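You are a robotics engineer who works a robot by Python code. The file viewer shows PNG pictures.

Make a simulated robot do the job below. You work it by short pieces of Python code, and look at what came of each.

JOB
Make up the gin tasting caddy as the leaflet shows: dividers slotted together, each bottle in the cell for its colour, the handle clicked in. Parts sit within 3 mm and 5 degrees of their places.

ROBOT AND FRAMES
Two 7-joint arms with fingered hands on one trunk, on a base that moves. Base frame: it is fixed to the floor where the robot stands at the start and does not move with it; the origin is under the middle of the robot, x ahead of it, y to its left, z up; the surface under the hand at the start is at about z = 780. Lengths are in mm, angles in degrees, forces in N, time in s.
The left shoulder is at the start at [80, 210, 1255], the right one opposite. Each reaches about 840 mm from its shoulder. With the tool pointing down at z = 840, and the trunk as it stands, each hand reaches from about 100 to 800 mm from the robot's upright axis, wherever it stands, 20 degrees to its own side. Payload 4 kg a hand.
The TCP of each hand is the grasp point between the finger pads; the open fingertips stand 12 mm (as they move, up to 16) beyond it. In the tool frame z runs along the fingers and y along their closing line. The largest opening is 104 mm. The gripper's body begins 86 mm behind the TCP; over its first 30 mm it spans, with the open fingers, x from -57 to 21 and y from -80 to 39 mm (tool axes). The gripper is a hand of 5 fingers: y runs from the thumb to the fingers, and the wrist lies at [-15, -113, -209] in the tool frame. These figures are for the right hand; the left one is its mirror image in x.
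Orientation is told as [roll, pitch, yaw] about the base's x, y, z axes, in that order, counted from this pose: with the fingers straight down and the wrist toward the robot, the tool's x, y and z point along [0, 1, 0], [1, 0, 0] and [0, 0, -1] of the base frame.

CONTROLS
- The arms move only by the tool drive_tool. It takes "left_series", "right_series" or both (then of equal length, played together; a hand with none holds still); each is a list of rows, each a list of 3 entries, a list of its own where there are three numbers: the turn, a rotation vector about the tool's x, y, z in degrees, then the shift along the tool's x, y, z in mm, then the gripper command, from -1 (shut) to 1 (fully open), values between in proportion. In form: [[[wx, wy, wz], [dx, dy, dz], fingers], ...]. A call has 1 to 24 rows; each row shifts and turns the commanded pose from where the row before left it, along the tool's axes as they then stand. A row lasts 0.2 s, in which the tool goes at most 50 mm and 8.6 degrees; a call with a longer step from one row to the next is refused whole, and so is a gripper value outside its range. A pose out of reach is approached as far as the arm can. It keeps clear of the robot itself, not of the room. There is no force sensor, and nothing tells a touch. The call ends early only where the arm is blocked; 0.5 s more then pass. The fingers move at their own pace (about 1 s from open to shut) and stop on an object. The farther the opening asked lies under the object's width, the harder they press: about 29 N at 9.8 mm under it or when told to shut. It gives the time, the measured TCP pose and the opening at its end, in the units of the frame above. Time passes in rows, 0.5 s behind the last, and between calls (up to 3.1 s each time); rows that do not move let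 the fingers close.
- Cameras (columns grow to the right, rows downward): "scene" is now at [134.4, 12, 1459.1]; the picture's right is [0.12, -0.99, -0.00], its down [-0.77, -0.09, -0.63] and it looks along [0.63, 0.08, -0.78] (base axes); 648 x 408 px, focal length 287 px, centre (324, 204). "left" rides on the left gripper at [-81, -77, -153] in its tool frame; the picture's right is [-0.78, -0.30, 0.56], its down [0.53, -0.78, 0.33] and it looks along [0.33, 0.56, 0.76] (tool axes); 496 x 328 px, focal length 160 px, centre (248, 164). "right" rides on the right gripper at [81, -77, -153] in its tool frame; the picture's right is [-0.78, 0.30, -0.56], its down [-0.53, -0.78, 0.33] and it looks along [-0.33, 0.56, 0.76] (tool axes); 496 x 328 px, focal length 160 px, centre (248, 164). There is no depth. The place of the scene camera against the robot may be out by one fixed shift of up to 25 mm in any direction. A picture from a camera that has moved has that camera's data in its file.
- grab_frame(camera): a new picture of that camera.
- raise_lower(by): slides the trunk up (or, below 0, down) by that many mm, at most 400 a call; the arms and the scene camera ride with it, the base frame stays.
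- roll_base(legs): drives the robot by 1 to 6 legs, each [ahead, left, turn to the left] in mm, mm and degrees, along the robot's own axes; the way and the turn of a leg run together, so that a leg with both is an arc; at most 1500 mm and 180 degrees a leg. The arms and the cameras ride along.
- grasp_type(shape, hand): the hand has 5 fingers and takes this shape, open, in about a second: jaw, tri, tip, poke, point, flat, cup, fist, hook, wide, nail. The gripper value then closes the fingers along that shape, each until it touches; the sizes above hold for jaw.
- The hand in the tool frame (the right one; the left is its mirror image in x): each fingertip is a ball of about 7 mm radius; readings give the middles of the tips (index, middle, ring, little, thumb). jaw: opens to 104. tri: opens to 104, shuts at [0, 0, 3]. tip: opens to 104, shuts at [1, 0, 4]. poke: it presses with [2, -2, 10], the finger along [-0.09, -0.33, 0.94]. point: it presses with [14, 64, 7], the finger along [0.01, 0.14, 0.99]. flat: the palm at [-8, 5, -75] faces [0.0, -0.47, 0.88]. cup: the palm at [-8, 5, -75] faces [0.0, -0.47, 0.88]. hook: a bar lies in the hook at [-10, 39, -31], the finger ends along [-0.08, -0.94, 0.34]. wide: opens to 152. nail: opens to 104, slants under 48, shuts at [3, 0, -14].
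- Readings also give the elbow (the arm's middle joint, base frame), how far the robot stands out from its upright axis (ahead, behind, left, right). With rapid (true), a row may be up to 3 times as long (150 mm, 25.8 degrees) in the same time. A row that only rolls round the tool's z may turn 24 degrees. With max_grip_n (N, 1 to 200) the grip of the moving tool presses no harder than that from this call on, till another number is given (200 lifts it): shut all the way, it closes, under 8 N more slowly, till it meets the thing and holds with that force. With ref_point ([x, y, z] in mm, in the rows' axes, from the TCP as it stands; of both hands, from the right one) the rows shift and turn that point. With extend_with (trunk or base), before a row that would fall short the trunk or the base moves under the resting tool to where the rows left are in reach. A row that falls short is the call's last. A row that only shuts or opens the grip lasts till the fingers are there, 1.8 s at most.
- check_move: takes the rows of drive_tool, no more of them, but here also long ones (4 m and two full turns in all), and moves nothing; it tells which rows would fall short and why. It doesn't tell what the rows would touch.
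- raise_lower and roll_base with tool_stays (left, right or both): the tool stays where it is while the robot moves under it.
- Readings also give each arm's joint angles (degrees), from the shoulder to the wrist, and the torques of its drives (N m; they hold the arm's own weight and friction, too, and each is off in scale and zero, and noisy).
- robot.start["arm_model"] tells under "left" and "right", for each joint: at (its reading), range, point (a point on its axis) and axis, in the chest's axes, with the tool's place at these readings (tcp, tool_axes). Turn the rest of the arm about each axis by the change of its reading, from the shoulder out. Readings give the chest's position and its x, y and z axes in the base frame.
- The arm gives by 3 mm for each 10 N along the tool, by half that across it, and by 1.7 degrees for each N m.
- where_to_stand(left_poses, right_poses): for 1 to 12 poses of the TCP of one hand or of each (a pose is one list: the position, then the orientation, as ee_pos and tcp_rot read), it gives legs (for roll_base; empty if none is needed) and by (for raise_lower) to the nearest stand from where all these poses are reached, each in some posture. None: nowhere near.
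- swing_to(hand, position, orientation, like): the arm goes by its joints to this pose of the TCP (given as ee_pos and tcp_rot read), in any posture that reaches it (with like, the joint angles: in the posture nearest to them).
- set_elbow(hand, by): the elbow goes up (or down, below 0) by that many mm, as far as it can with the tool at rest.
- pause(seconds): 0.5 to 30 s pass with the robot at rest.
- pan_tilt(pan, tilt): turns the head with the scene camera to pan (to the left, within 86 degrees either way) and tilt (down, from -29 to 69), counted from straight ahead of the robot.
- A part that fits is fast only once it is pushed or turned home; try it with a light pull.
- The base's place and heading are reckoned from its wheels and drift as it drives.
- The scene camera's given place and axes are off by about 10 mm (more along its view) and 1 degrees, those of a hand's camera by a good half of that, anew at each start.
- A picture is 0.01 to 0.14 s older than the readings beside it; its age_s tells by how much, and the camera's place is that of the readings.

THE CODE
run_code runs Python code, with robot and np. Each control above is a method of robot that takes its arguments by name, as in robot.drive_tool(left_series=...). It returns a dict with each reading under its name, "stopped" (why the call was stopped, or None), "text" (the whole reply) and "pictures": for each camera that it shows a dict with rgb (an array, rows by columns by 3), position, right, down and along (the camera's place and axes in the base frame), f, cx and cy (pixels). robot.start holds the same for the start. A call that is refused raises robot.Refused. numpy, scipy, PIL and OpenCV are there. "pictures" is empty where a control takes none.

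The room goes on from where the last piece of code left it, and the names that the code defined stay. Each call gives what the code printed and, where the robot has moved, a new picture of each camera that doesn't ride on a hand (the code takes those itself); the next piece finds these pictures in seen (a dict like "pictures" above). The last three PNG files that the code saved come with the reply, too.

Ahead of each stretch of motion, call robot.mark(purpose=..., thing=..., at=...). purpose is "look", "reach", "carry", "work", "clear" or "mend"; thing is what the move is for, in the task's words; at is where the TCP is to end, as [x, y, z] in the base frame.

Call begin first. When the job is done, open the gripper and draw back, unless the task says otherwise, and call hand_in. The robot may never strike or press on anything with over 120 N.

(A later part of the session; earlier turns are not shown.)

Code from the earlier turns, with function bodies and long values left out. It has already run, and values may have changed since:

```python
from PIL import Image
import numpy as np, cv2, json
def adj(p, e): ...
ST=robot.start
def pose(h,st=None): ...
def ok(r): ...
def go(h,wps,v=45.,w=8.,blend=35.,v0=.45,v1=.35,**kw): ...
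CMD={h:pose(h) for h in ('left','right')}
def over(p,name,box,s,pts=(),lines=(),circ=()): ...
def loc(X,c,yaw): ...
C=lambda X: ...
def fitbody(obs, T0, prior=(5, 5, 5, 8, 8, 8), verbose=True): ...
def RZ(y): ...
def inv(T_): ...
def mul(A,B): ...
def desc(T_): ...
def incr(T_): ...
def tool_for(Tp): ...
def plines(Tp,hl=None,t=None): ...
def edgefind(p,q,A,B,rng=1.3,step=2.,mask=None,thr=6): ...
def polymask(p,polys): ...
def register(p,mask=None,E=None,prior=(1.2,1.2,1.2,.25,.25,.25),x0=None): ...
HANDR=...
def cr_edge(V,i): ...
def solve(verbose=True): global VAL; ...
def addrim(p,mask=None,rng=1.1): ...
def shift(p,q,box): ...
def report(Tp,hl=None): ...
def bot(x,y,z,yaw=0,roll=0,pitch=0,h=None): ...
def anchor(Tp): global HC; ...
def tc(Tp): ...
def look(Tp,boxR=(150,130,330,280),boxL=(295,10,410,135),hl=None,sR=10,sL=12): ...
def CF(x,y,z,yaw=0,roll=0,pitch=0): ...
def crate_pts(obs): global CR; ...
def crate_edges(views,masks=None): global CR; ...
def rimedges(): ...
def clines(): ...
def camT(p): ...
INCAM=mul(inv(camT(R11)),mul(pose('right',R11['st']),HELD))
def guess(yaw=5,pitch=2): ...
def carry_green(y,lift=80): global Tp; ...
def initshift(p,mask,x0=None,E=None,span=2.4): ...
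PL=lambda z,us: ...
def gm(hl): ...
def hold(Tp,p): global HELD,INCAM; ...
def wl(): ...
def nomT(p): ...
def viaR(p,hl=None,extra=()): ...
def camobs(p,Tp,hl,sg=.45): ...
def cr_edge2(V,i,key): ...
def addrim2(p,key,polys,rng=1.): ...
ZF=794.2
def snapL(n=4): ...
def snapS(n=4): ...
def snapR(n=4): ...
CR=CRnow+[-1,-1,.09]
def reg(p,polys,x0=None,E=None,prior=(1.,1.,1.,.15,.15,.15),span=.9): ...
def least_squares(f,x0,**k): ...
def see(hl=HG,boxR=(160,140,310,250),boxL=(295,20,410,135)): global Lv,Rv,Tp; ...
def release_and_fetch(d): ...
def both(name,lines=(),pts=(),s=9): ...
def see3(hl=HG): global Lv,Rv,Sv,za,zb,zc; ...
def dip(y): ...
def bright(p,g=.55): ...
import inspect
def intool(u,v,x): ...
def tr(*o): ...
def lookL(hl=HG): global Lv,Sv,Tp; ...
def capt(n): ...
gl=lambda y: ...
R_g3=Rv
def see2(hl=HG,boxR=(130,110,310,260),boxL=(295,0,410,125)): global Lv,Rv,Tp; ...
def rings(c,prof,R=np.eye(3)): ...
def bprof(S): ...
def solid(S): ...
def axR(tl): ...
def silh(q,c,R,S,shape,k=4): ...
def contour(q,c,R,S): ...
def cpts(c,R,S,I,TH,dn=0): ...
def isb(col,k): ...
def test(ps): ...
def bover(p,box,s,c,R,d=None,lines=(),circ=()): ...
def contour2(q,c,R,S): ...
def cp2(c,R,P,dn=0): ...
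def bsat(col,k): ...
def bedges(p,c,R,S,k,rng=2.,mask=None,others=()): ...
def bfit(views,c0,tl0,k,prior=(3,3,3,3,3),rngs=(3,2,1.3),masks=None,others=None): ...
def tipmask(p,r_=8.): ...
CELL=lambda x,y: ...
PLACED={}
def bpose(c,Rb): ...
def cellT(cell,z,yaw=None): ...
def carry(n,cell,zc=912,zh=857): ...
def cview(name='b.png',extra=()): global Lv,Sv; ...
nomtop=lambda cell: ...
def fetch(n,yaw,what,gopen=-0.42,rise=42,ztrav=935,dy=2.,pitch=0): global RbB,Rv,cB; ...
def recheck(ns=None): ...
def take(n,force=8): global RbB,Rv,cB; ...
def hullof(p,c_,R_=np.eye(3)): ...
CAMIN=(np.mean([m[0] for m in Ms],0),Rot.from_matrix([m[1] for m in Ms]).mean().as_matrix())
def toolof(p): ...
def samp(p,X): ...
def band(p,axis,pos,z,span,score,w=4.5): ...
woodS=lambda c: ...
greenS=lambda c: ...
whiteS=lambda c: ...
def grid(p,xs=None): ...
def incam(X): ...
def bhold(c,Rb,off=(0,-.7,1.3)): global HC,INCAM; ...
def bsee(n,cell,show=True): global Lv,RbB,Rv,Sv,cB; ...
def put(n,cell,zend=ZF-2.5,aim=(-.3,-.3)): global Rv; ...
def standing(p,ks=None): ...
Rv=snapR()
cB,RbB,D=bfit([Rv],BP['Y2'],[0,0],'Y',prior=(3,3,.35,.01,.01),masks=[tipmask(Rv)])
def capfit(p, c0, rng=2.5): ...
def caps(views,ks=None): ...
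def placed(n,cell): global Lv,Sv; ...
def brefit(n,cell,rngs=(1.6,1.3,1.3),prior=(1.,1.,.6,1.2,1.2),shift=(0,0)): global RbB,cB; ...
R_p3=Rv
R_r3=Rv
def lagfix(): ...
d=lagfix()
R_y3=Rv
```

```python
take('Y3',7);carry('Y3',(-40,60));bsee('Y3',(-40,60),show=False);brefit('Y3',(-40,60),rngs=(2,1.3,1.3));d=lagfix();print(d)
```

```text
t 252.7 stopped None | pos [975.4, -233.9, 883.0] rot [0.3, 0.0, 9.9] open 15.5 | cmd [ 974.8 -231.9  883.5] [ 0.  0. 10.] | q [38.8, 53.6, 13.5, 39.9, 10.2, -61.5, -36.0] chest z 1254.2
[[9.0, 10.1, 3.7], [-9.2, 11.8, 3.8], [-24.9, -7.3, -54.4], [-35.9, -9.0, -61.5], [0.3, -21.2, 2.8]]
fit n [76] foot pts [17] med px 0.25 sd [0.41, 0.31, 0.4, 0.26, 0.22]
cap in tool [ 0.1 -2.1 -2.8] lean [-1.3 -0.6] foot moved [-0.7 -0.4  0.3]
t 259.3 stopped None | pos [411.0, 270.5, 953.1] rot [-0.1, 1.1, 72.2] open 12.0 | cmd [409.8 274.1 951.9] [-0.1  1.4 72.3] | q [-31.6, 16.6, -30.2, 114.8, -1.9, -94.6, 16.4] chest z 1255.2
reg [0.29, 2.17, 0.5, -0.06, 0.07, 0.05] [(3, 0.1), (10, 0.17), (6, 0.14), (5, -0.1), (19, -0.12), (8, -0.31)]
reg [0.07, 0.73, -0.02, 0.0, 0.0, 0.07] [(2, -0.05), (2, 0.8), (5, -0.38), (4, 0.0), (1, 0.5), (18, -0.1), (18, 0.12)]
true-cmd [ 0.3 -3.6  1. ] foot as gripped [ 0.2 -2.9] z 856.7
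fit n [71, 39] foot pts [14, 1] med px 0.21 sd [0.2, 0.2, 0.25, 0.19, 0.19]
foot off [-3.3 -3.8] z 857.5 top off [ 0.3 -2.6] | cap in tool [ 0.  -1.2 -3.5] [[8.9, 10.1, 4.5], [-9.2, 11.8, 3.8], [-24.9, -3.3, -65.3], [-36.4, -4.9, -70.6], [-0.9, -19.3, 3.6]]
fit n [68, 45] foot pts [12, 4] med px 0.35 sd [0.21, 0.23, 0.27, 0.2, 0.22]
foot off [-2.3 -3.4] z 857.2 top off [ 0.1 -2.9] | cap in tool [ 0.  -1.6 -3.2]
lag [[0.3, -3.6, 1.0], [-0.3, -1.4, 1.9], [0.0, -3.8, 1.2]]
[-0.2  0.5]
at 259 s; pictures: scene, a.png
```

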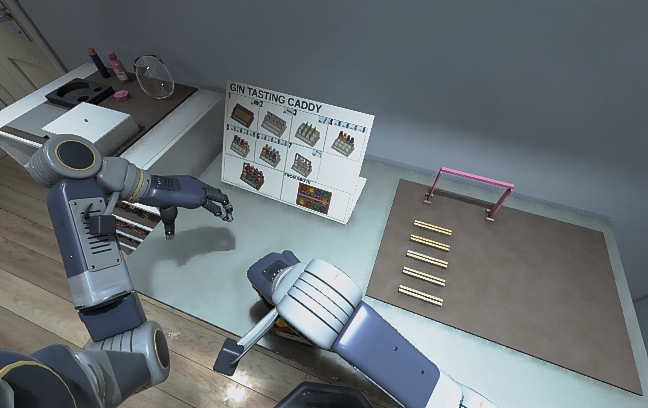

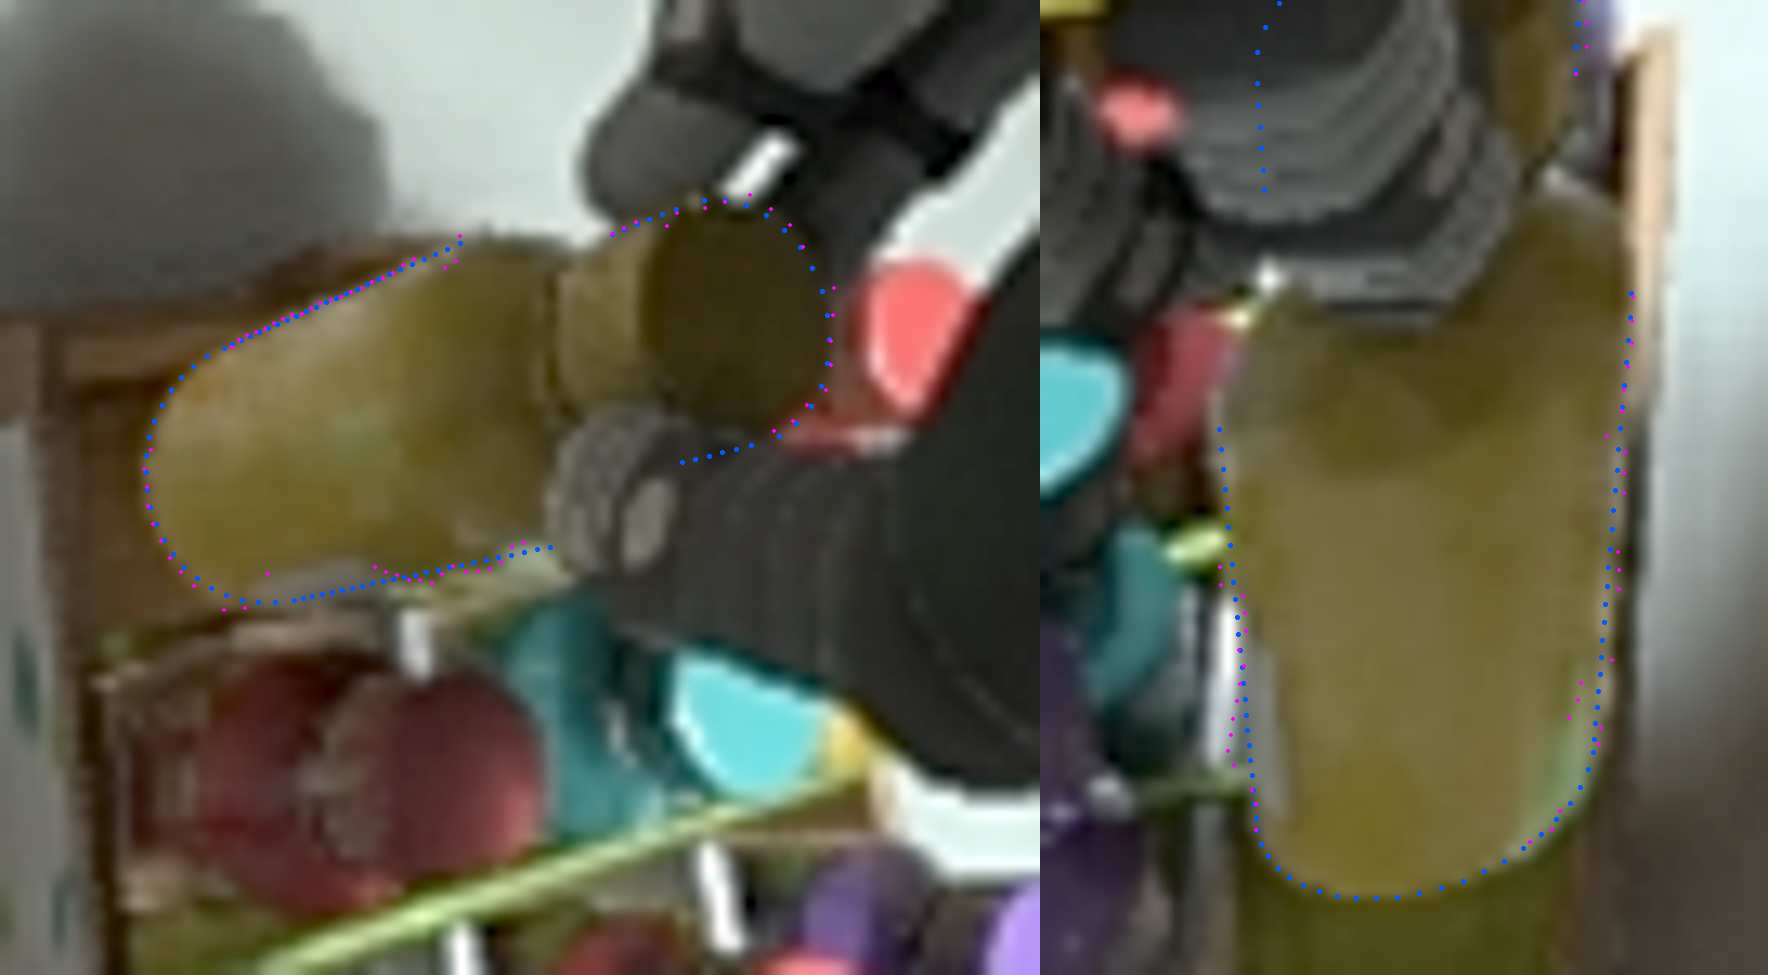

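```python
exec(inspect.getsource(put).replace("aim=(-.3,-.3)):","aim=(-.3,-.3),lead=0):").replace("cell[1]+aim[1]),z))","cell[1]+aim[1]+lead*(z>840)),z))")) if False else None
def put2(n,cell,aim,lead,zend=ZF-2.2):
    global Rv
    bhold(cB,RbB);T_=lambda z,l=0:tc(cellT((cell[0]+aim[0],cell[1]+aim[1]+l),z))
    go('right',[T_(853,lead)+(None,4),T_(845,lead)+(None,7),T_(ZF+7)+(None,18),T_(zend)+(None,8)],blend=2,w=3)
    cview(extra=[nomtop(cell)]);Rv=snapR();reg(Rv,[HANDR,hullof(Rv,nomtop(cell))]+[hullof(Rv,o) for o in PLACED.values()],span=1.8)
    Tb=mul(camT(Rv),INCAM);f=loc(Tb[0],CR,CR[2]);print('set down at',(f[:2]-CELL(*cell)).round(1),'z %.1f'%f[2],ST['right_fingertips'])
    bover(Rv,(170,150,290,260),7,Tb[0]+Tb[1][:,2]*99,Tb[1],lines=clines()).save('a.png')
put2('Y3',(-40,60),(.1,1.0),1.3);lagfix()
```

```text
t 261.0 stopped None | pos [410.4, 273.1, 887.9] rot [-1.2, -0.2, 72.1] open 12.0 | cmd [410.  275.2 886.5] [-1.2  0.  72.2] | q [-30.1, 6.5, -31.3, 109.1, -7.5, -78.9, 14.9] chest z 1255.3
reg [1.1, 1.06, 0.27, -0.03, 0.05, -0.01] [(4, 0.2), (8, 0.1), (4, -0.23), (5, -0.1), (11, -0.1), (8, 0.17)]
set down at [ 0.2 -0.8] z 792.3 [[8.6, 10.0, 4.1], [-9.2, 11.8, 3.8], [-24.9, -3.3, -65.3], [-36.4, -4.9, -70.6], [-0.9, -19.3, 3.6]]
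lag [[-0.3, -2.6, 1.6], [-1.5, -1.4, 1.4], [-0.2, -2.2, 1.4]]
at 261 s; pictures: scene, b.png, a.png
```

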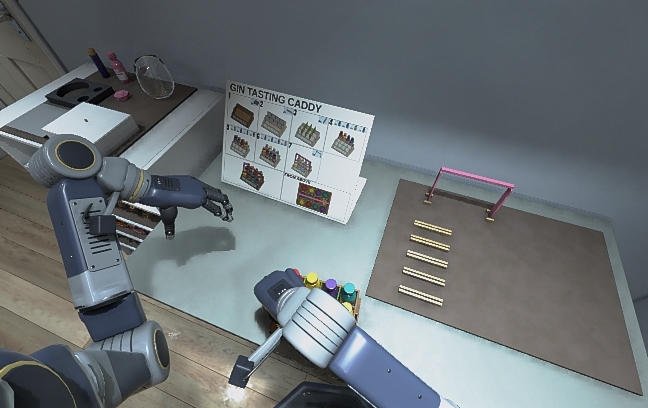

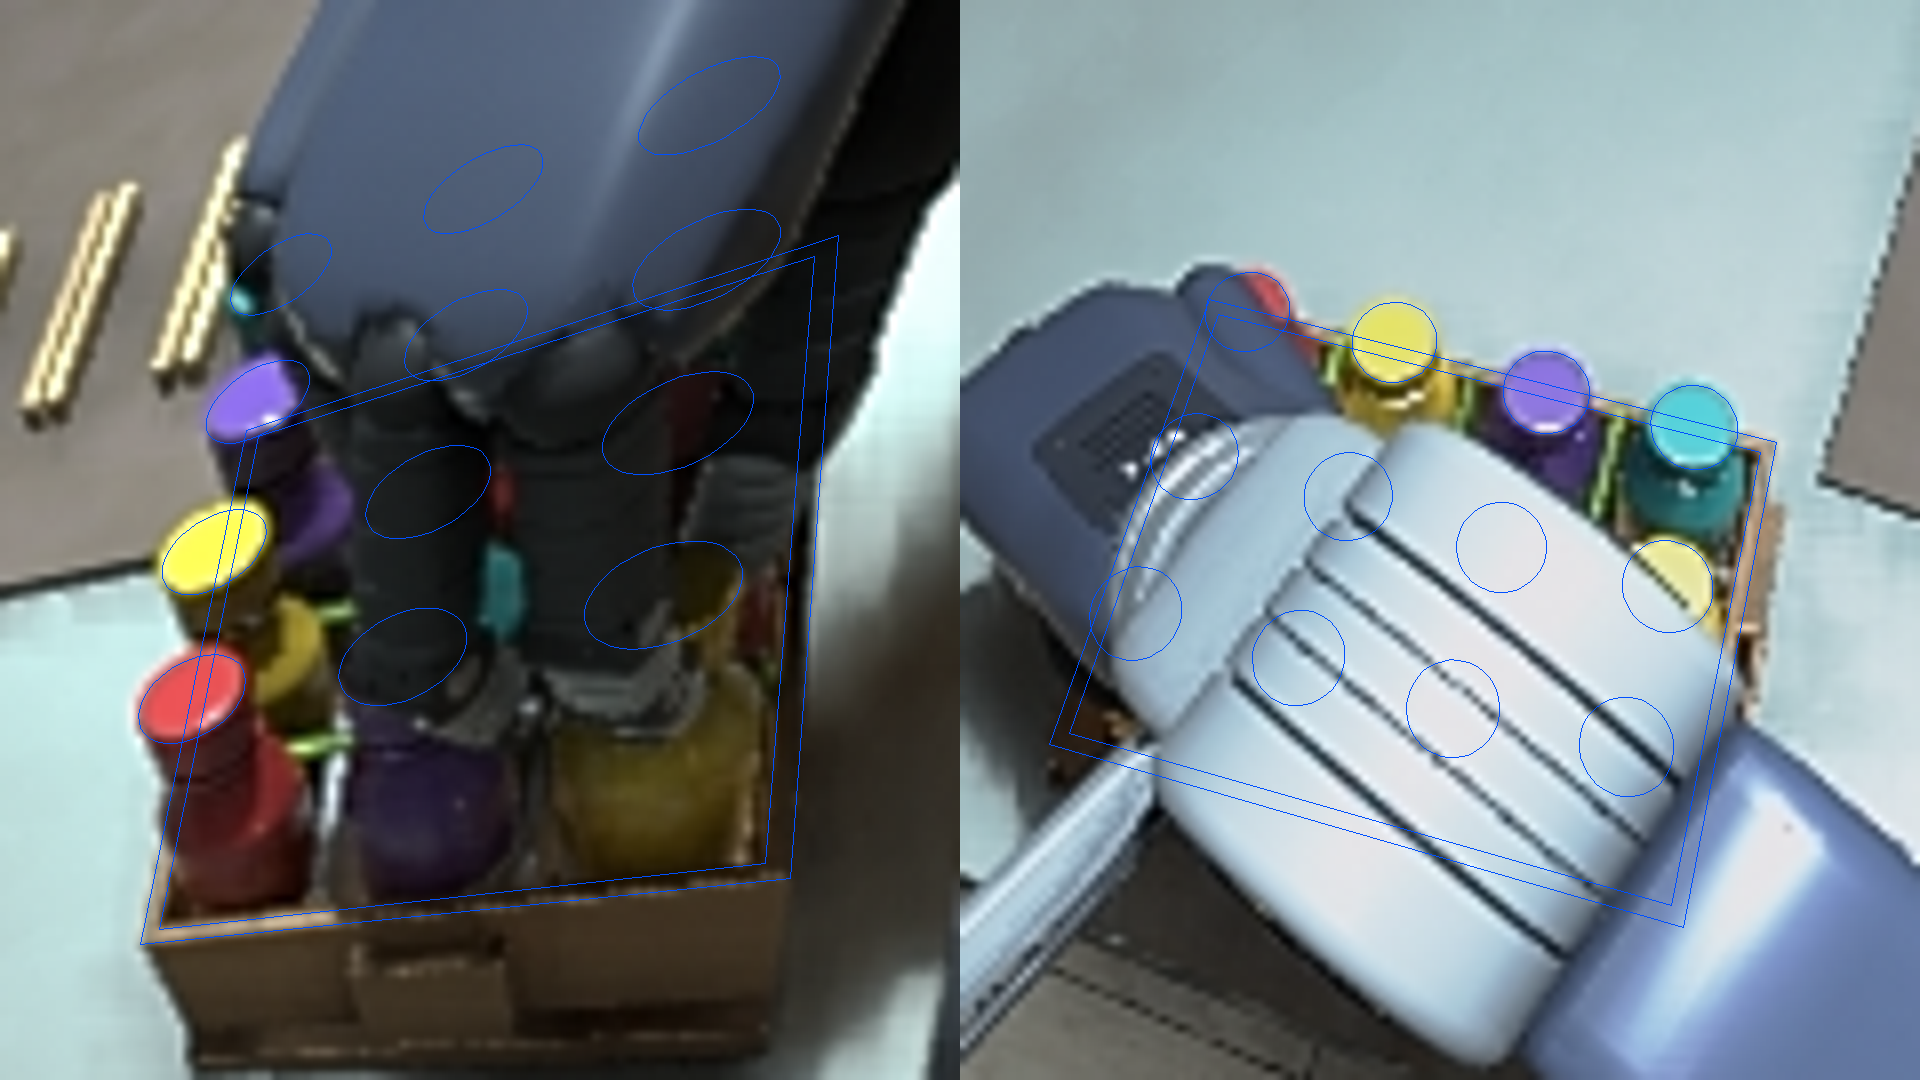

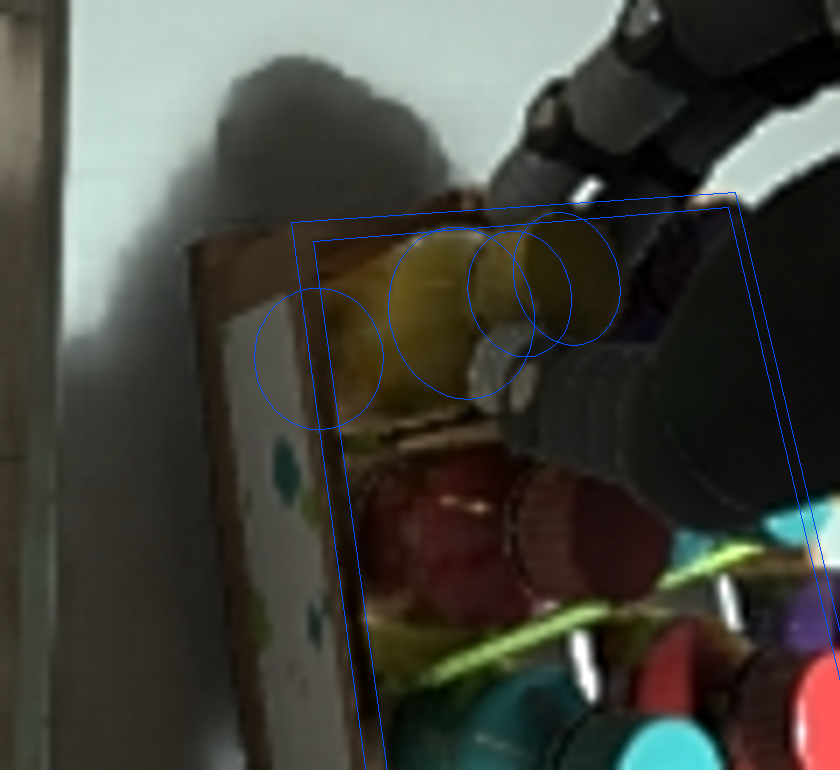

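```python
import inspect
Sv=snapS(8)
Image.fromarray(Sv['rgb']).resize((1620,1020),Image.BICUBIC).save('a.png')
over(Sv,'b.png',(405,150,545,260),12)
ims=[Image.fromarray(p['rgb']).resize((992,656),Image.BICUBIC) for p in (R_g3,R_r3,R_p3,R_y3)]
W=Image.new('RGB',(1984,1312))
for i,im in enumerate(ims): W.paste(im,((i%2)*992,(i//2)*656))
W.save('c.png')
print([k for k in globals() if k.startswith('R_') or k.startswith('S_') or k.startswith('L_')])
```

```text
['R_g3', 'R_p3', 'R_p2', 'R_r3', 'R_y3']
at 261 s; pictures: a.png, b.png, c.png
```

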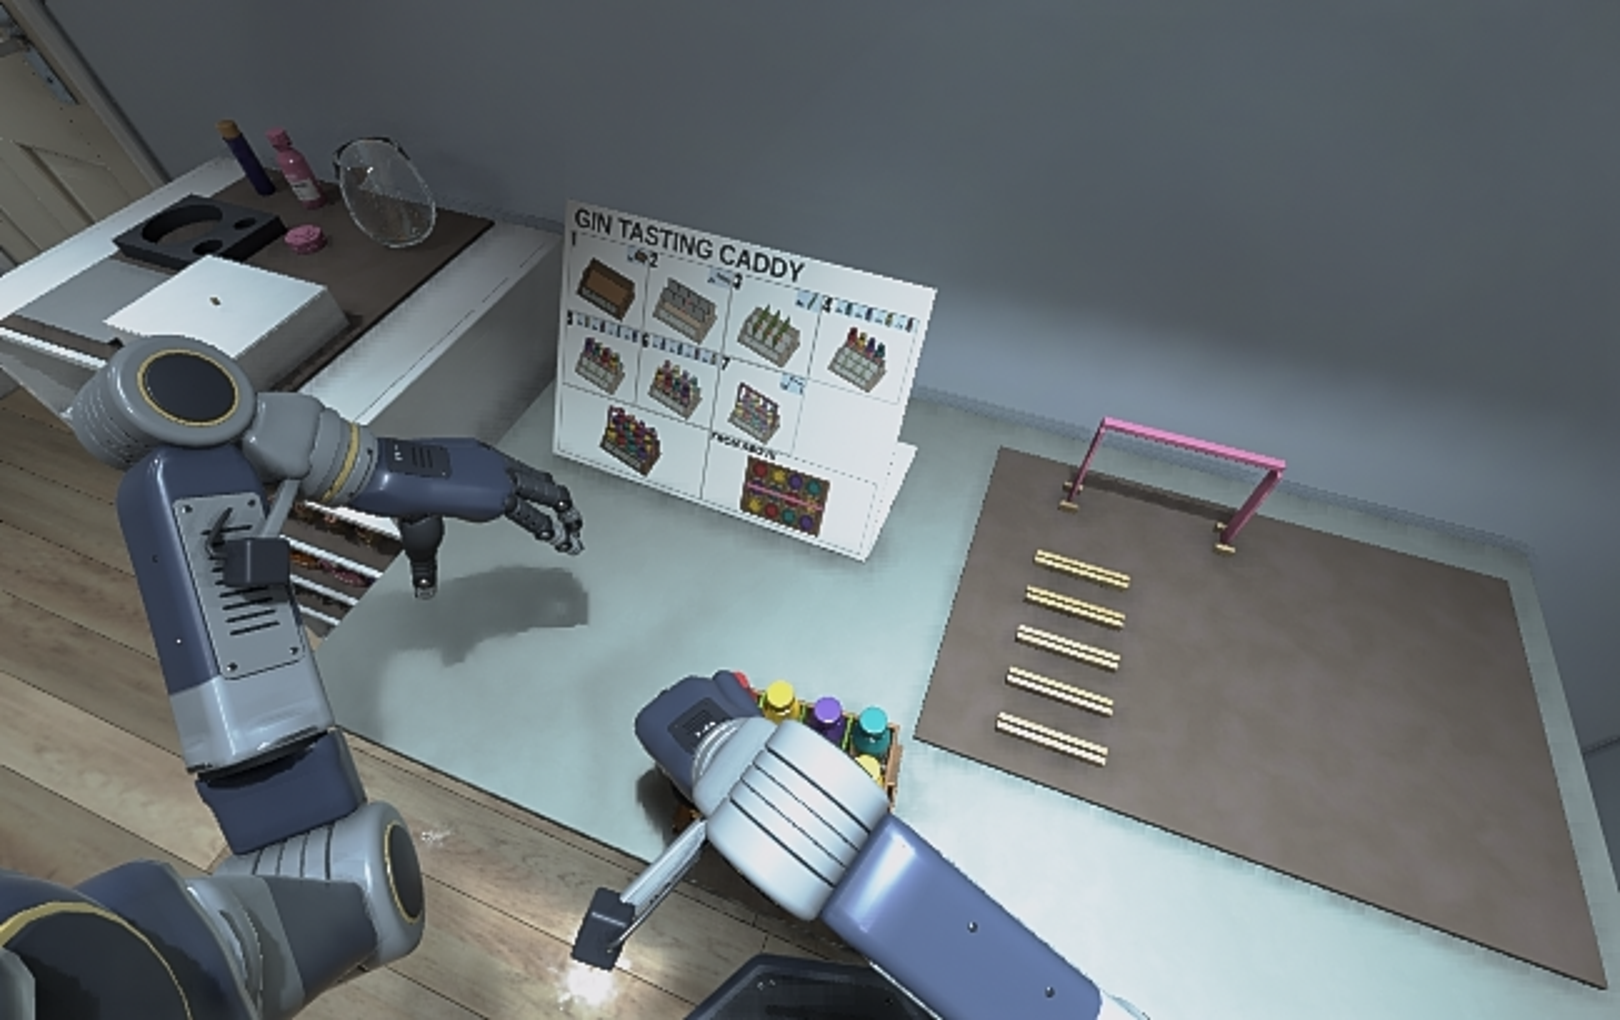

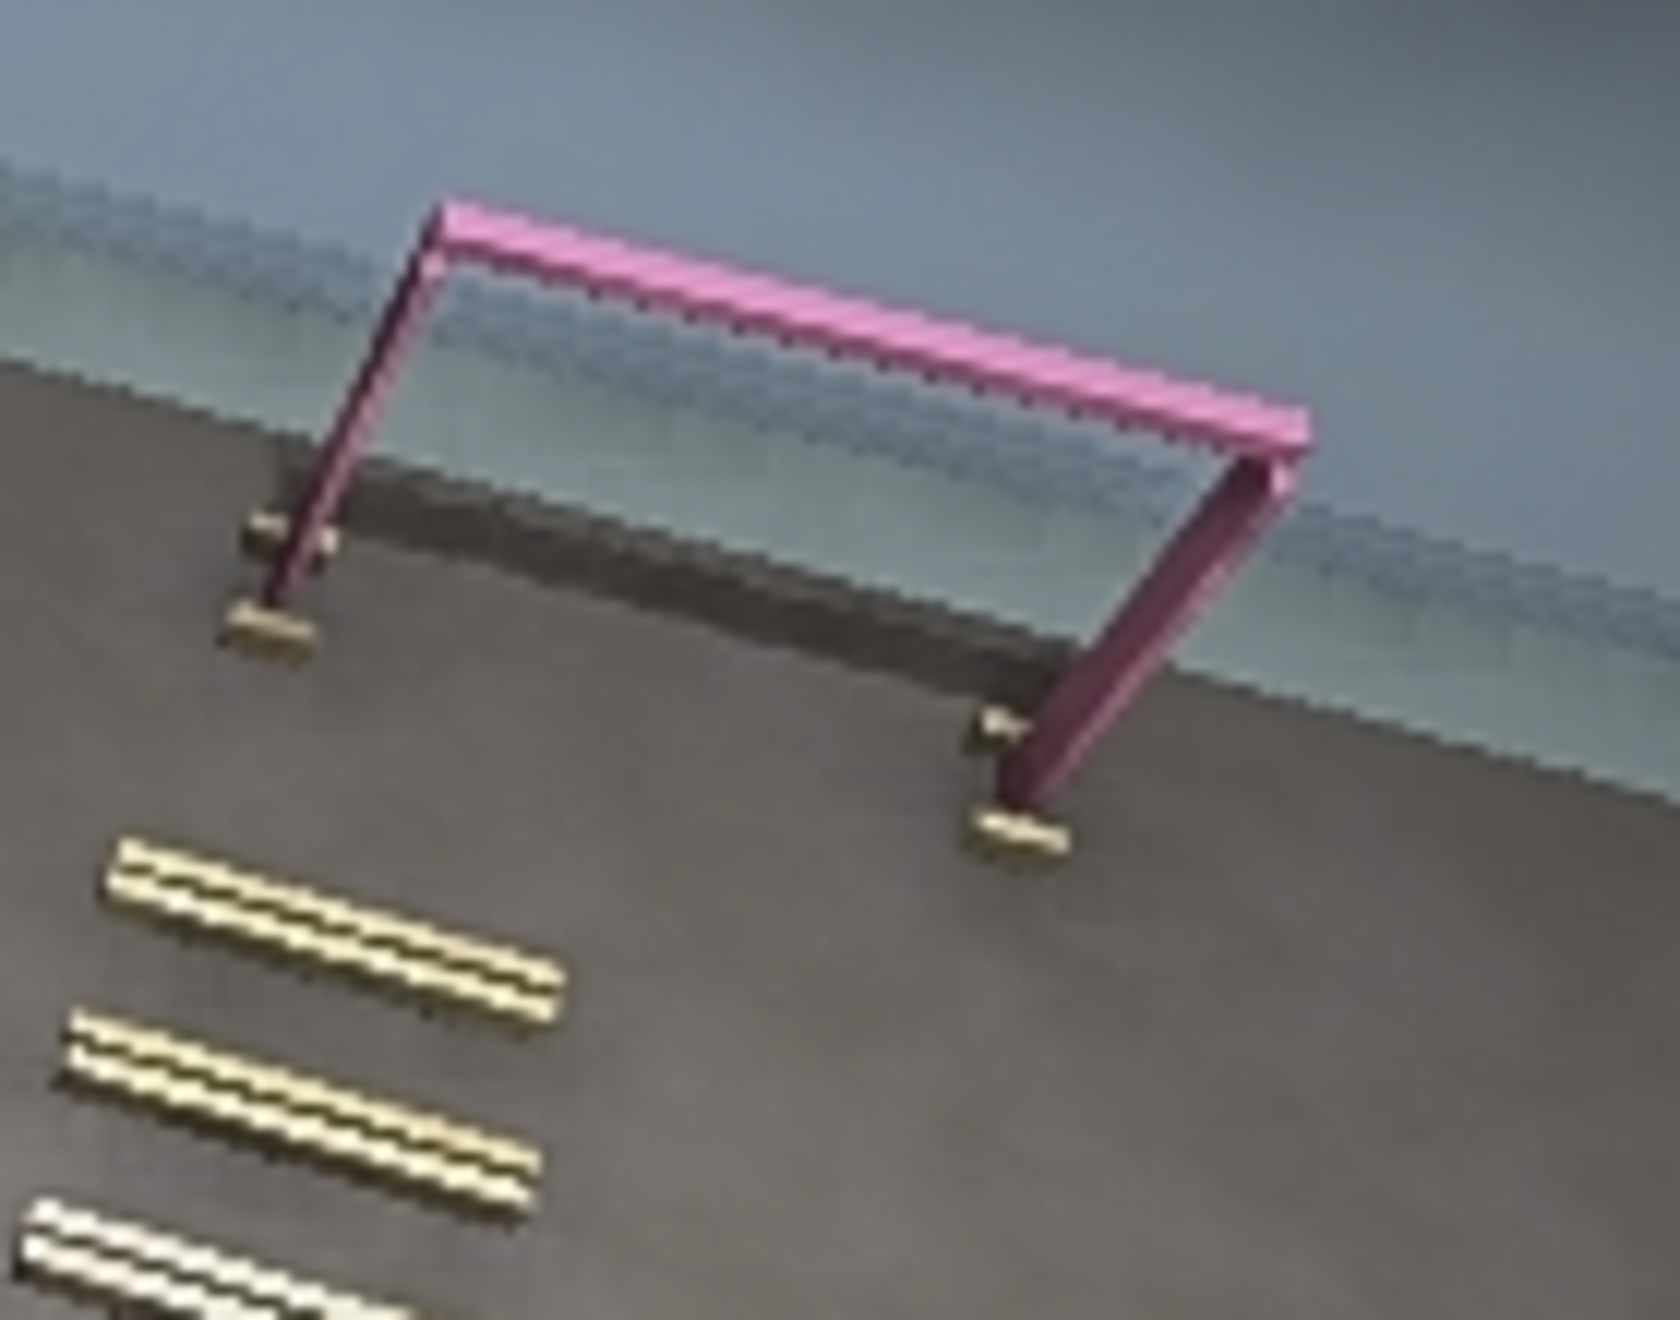

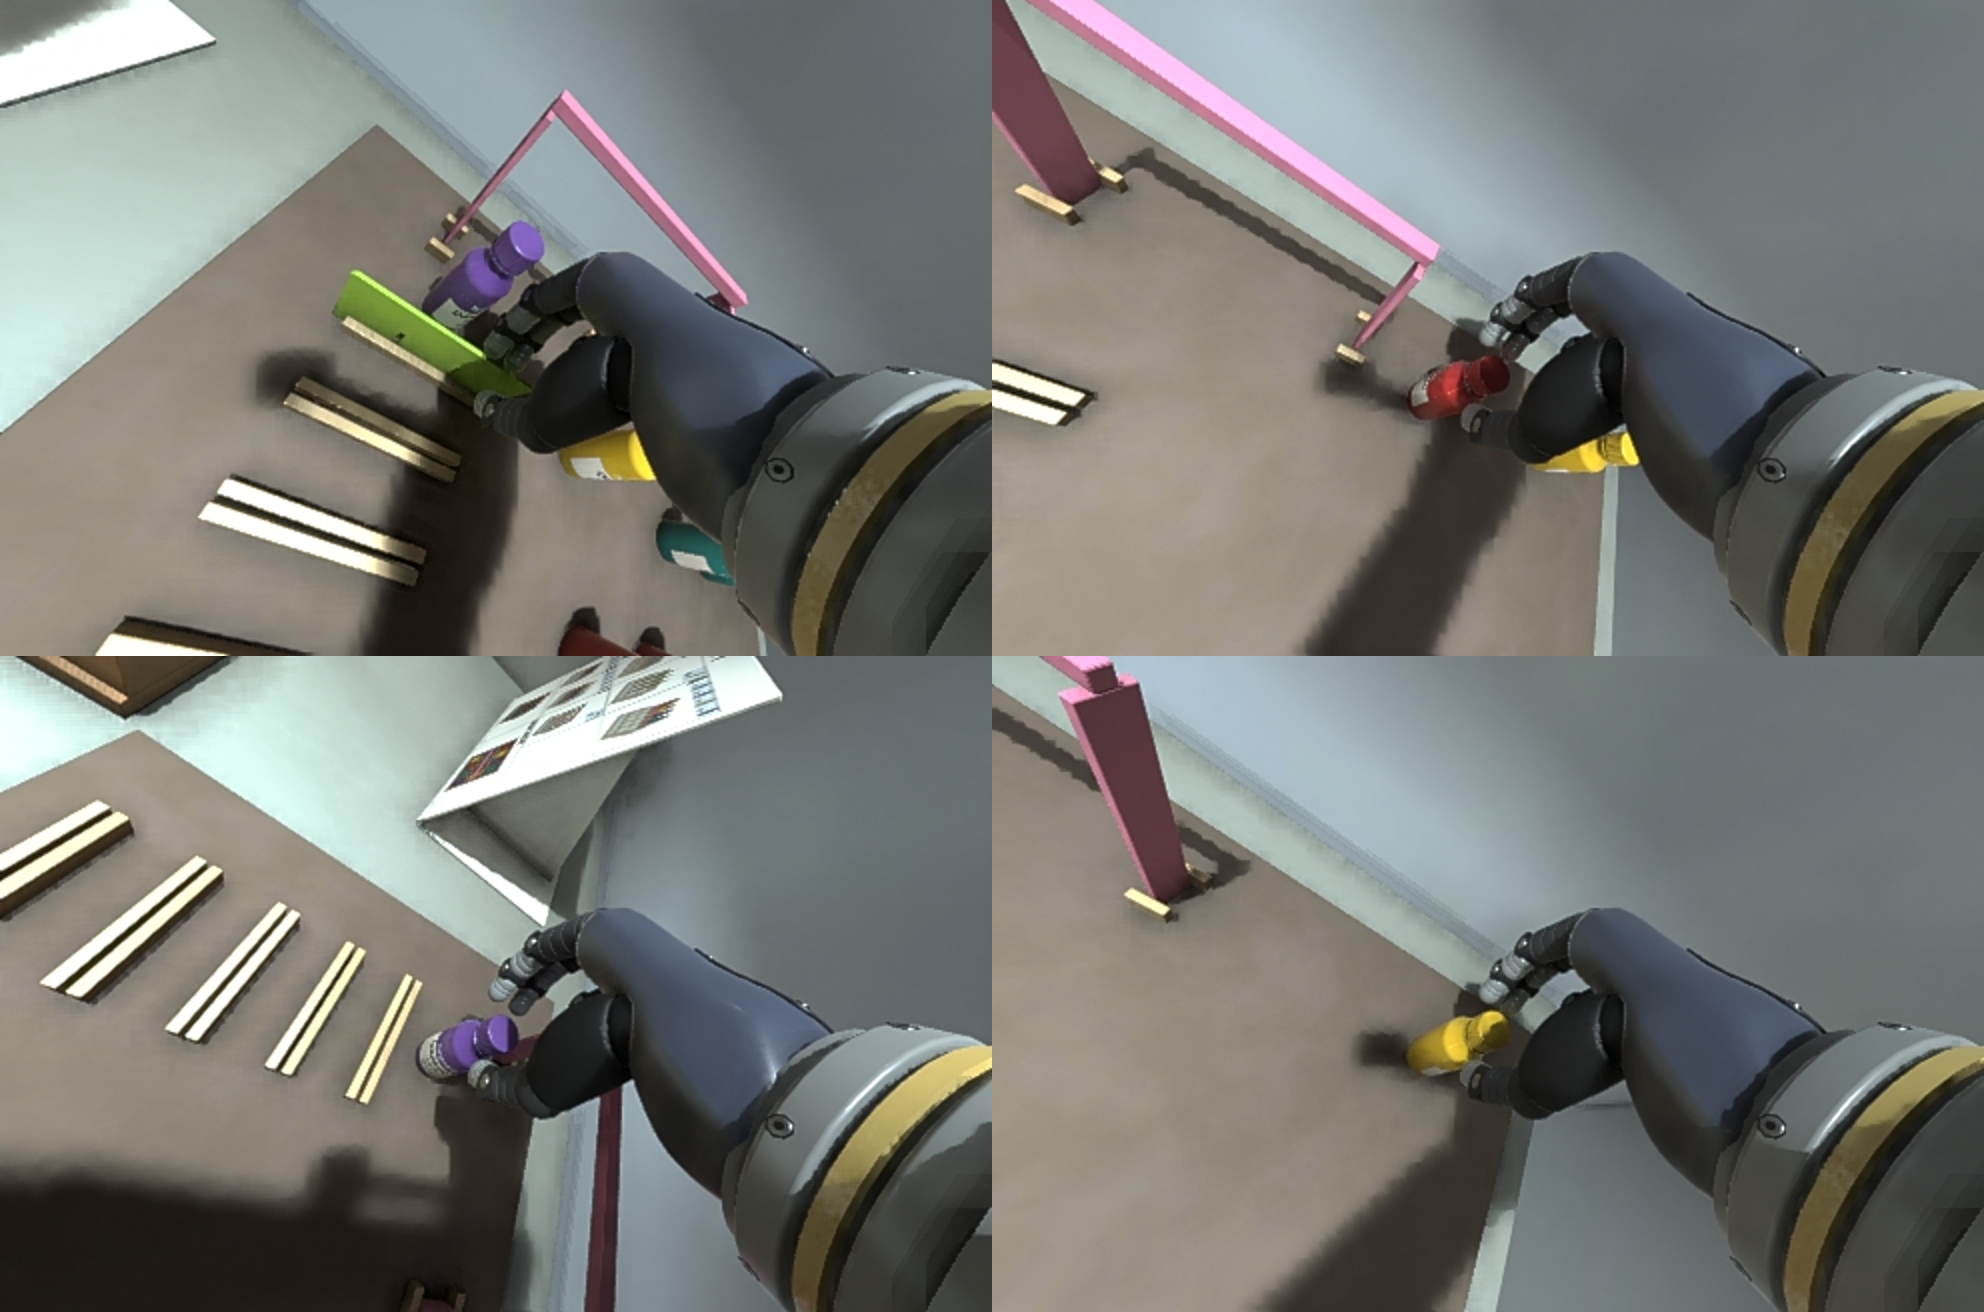

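```python
over(R_y3,'a.png',(10,0,130,140),10)
over(R_r3,'b.png',(0,0,240,190),8)
over(R_g3,'c.png',(200,35,385,165),10)
```

```text
at 261 s; pictures: a.png, b.png, c.png
```

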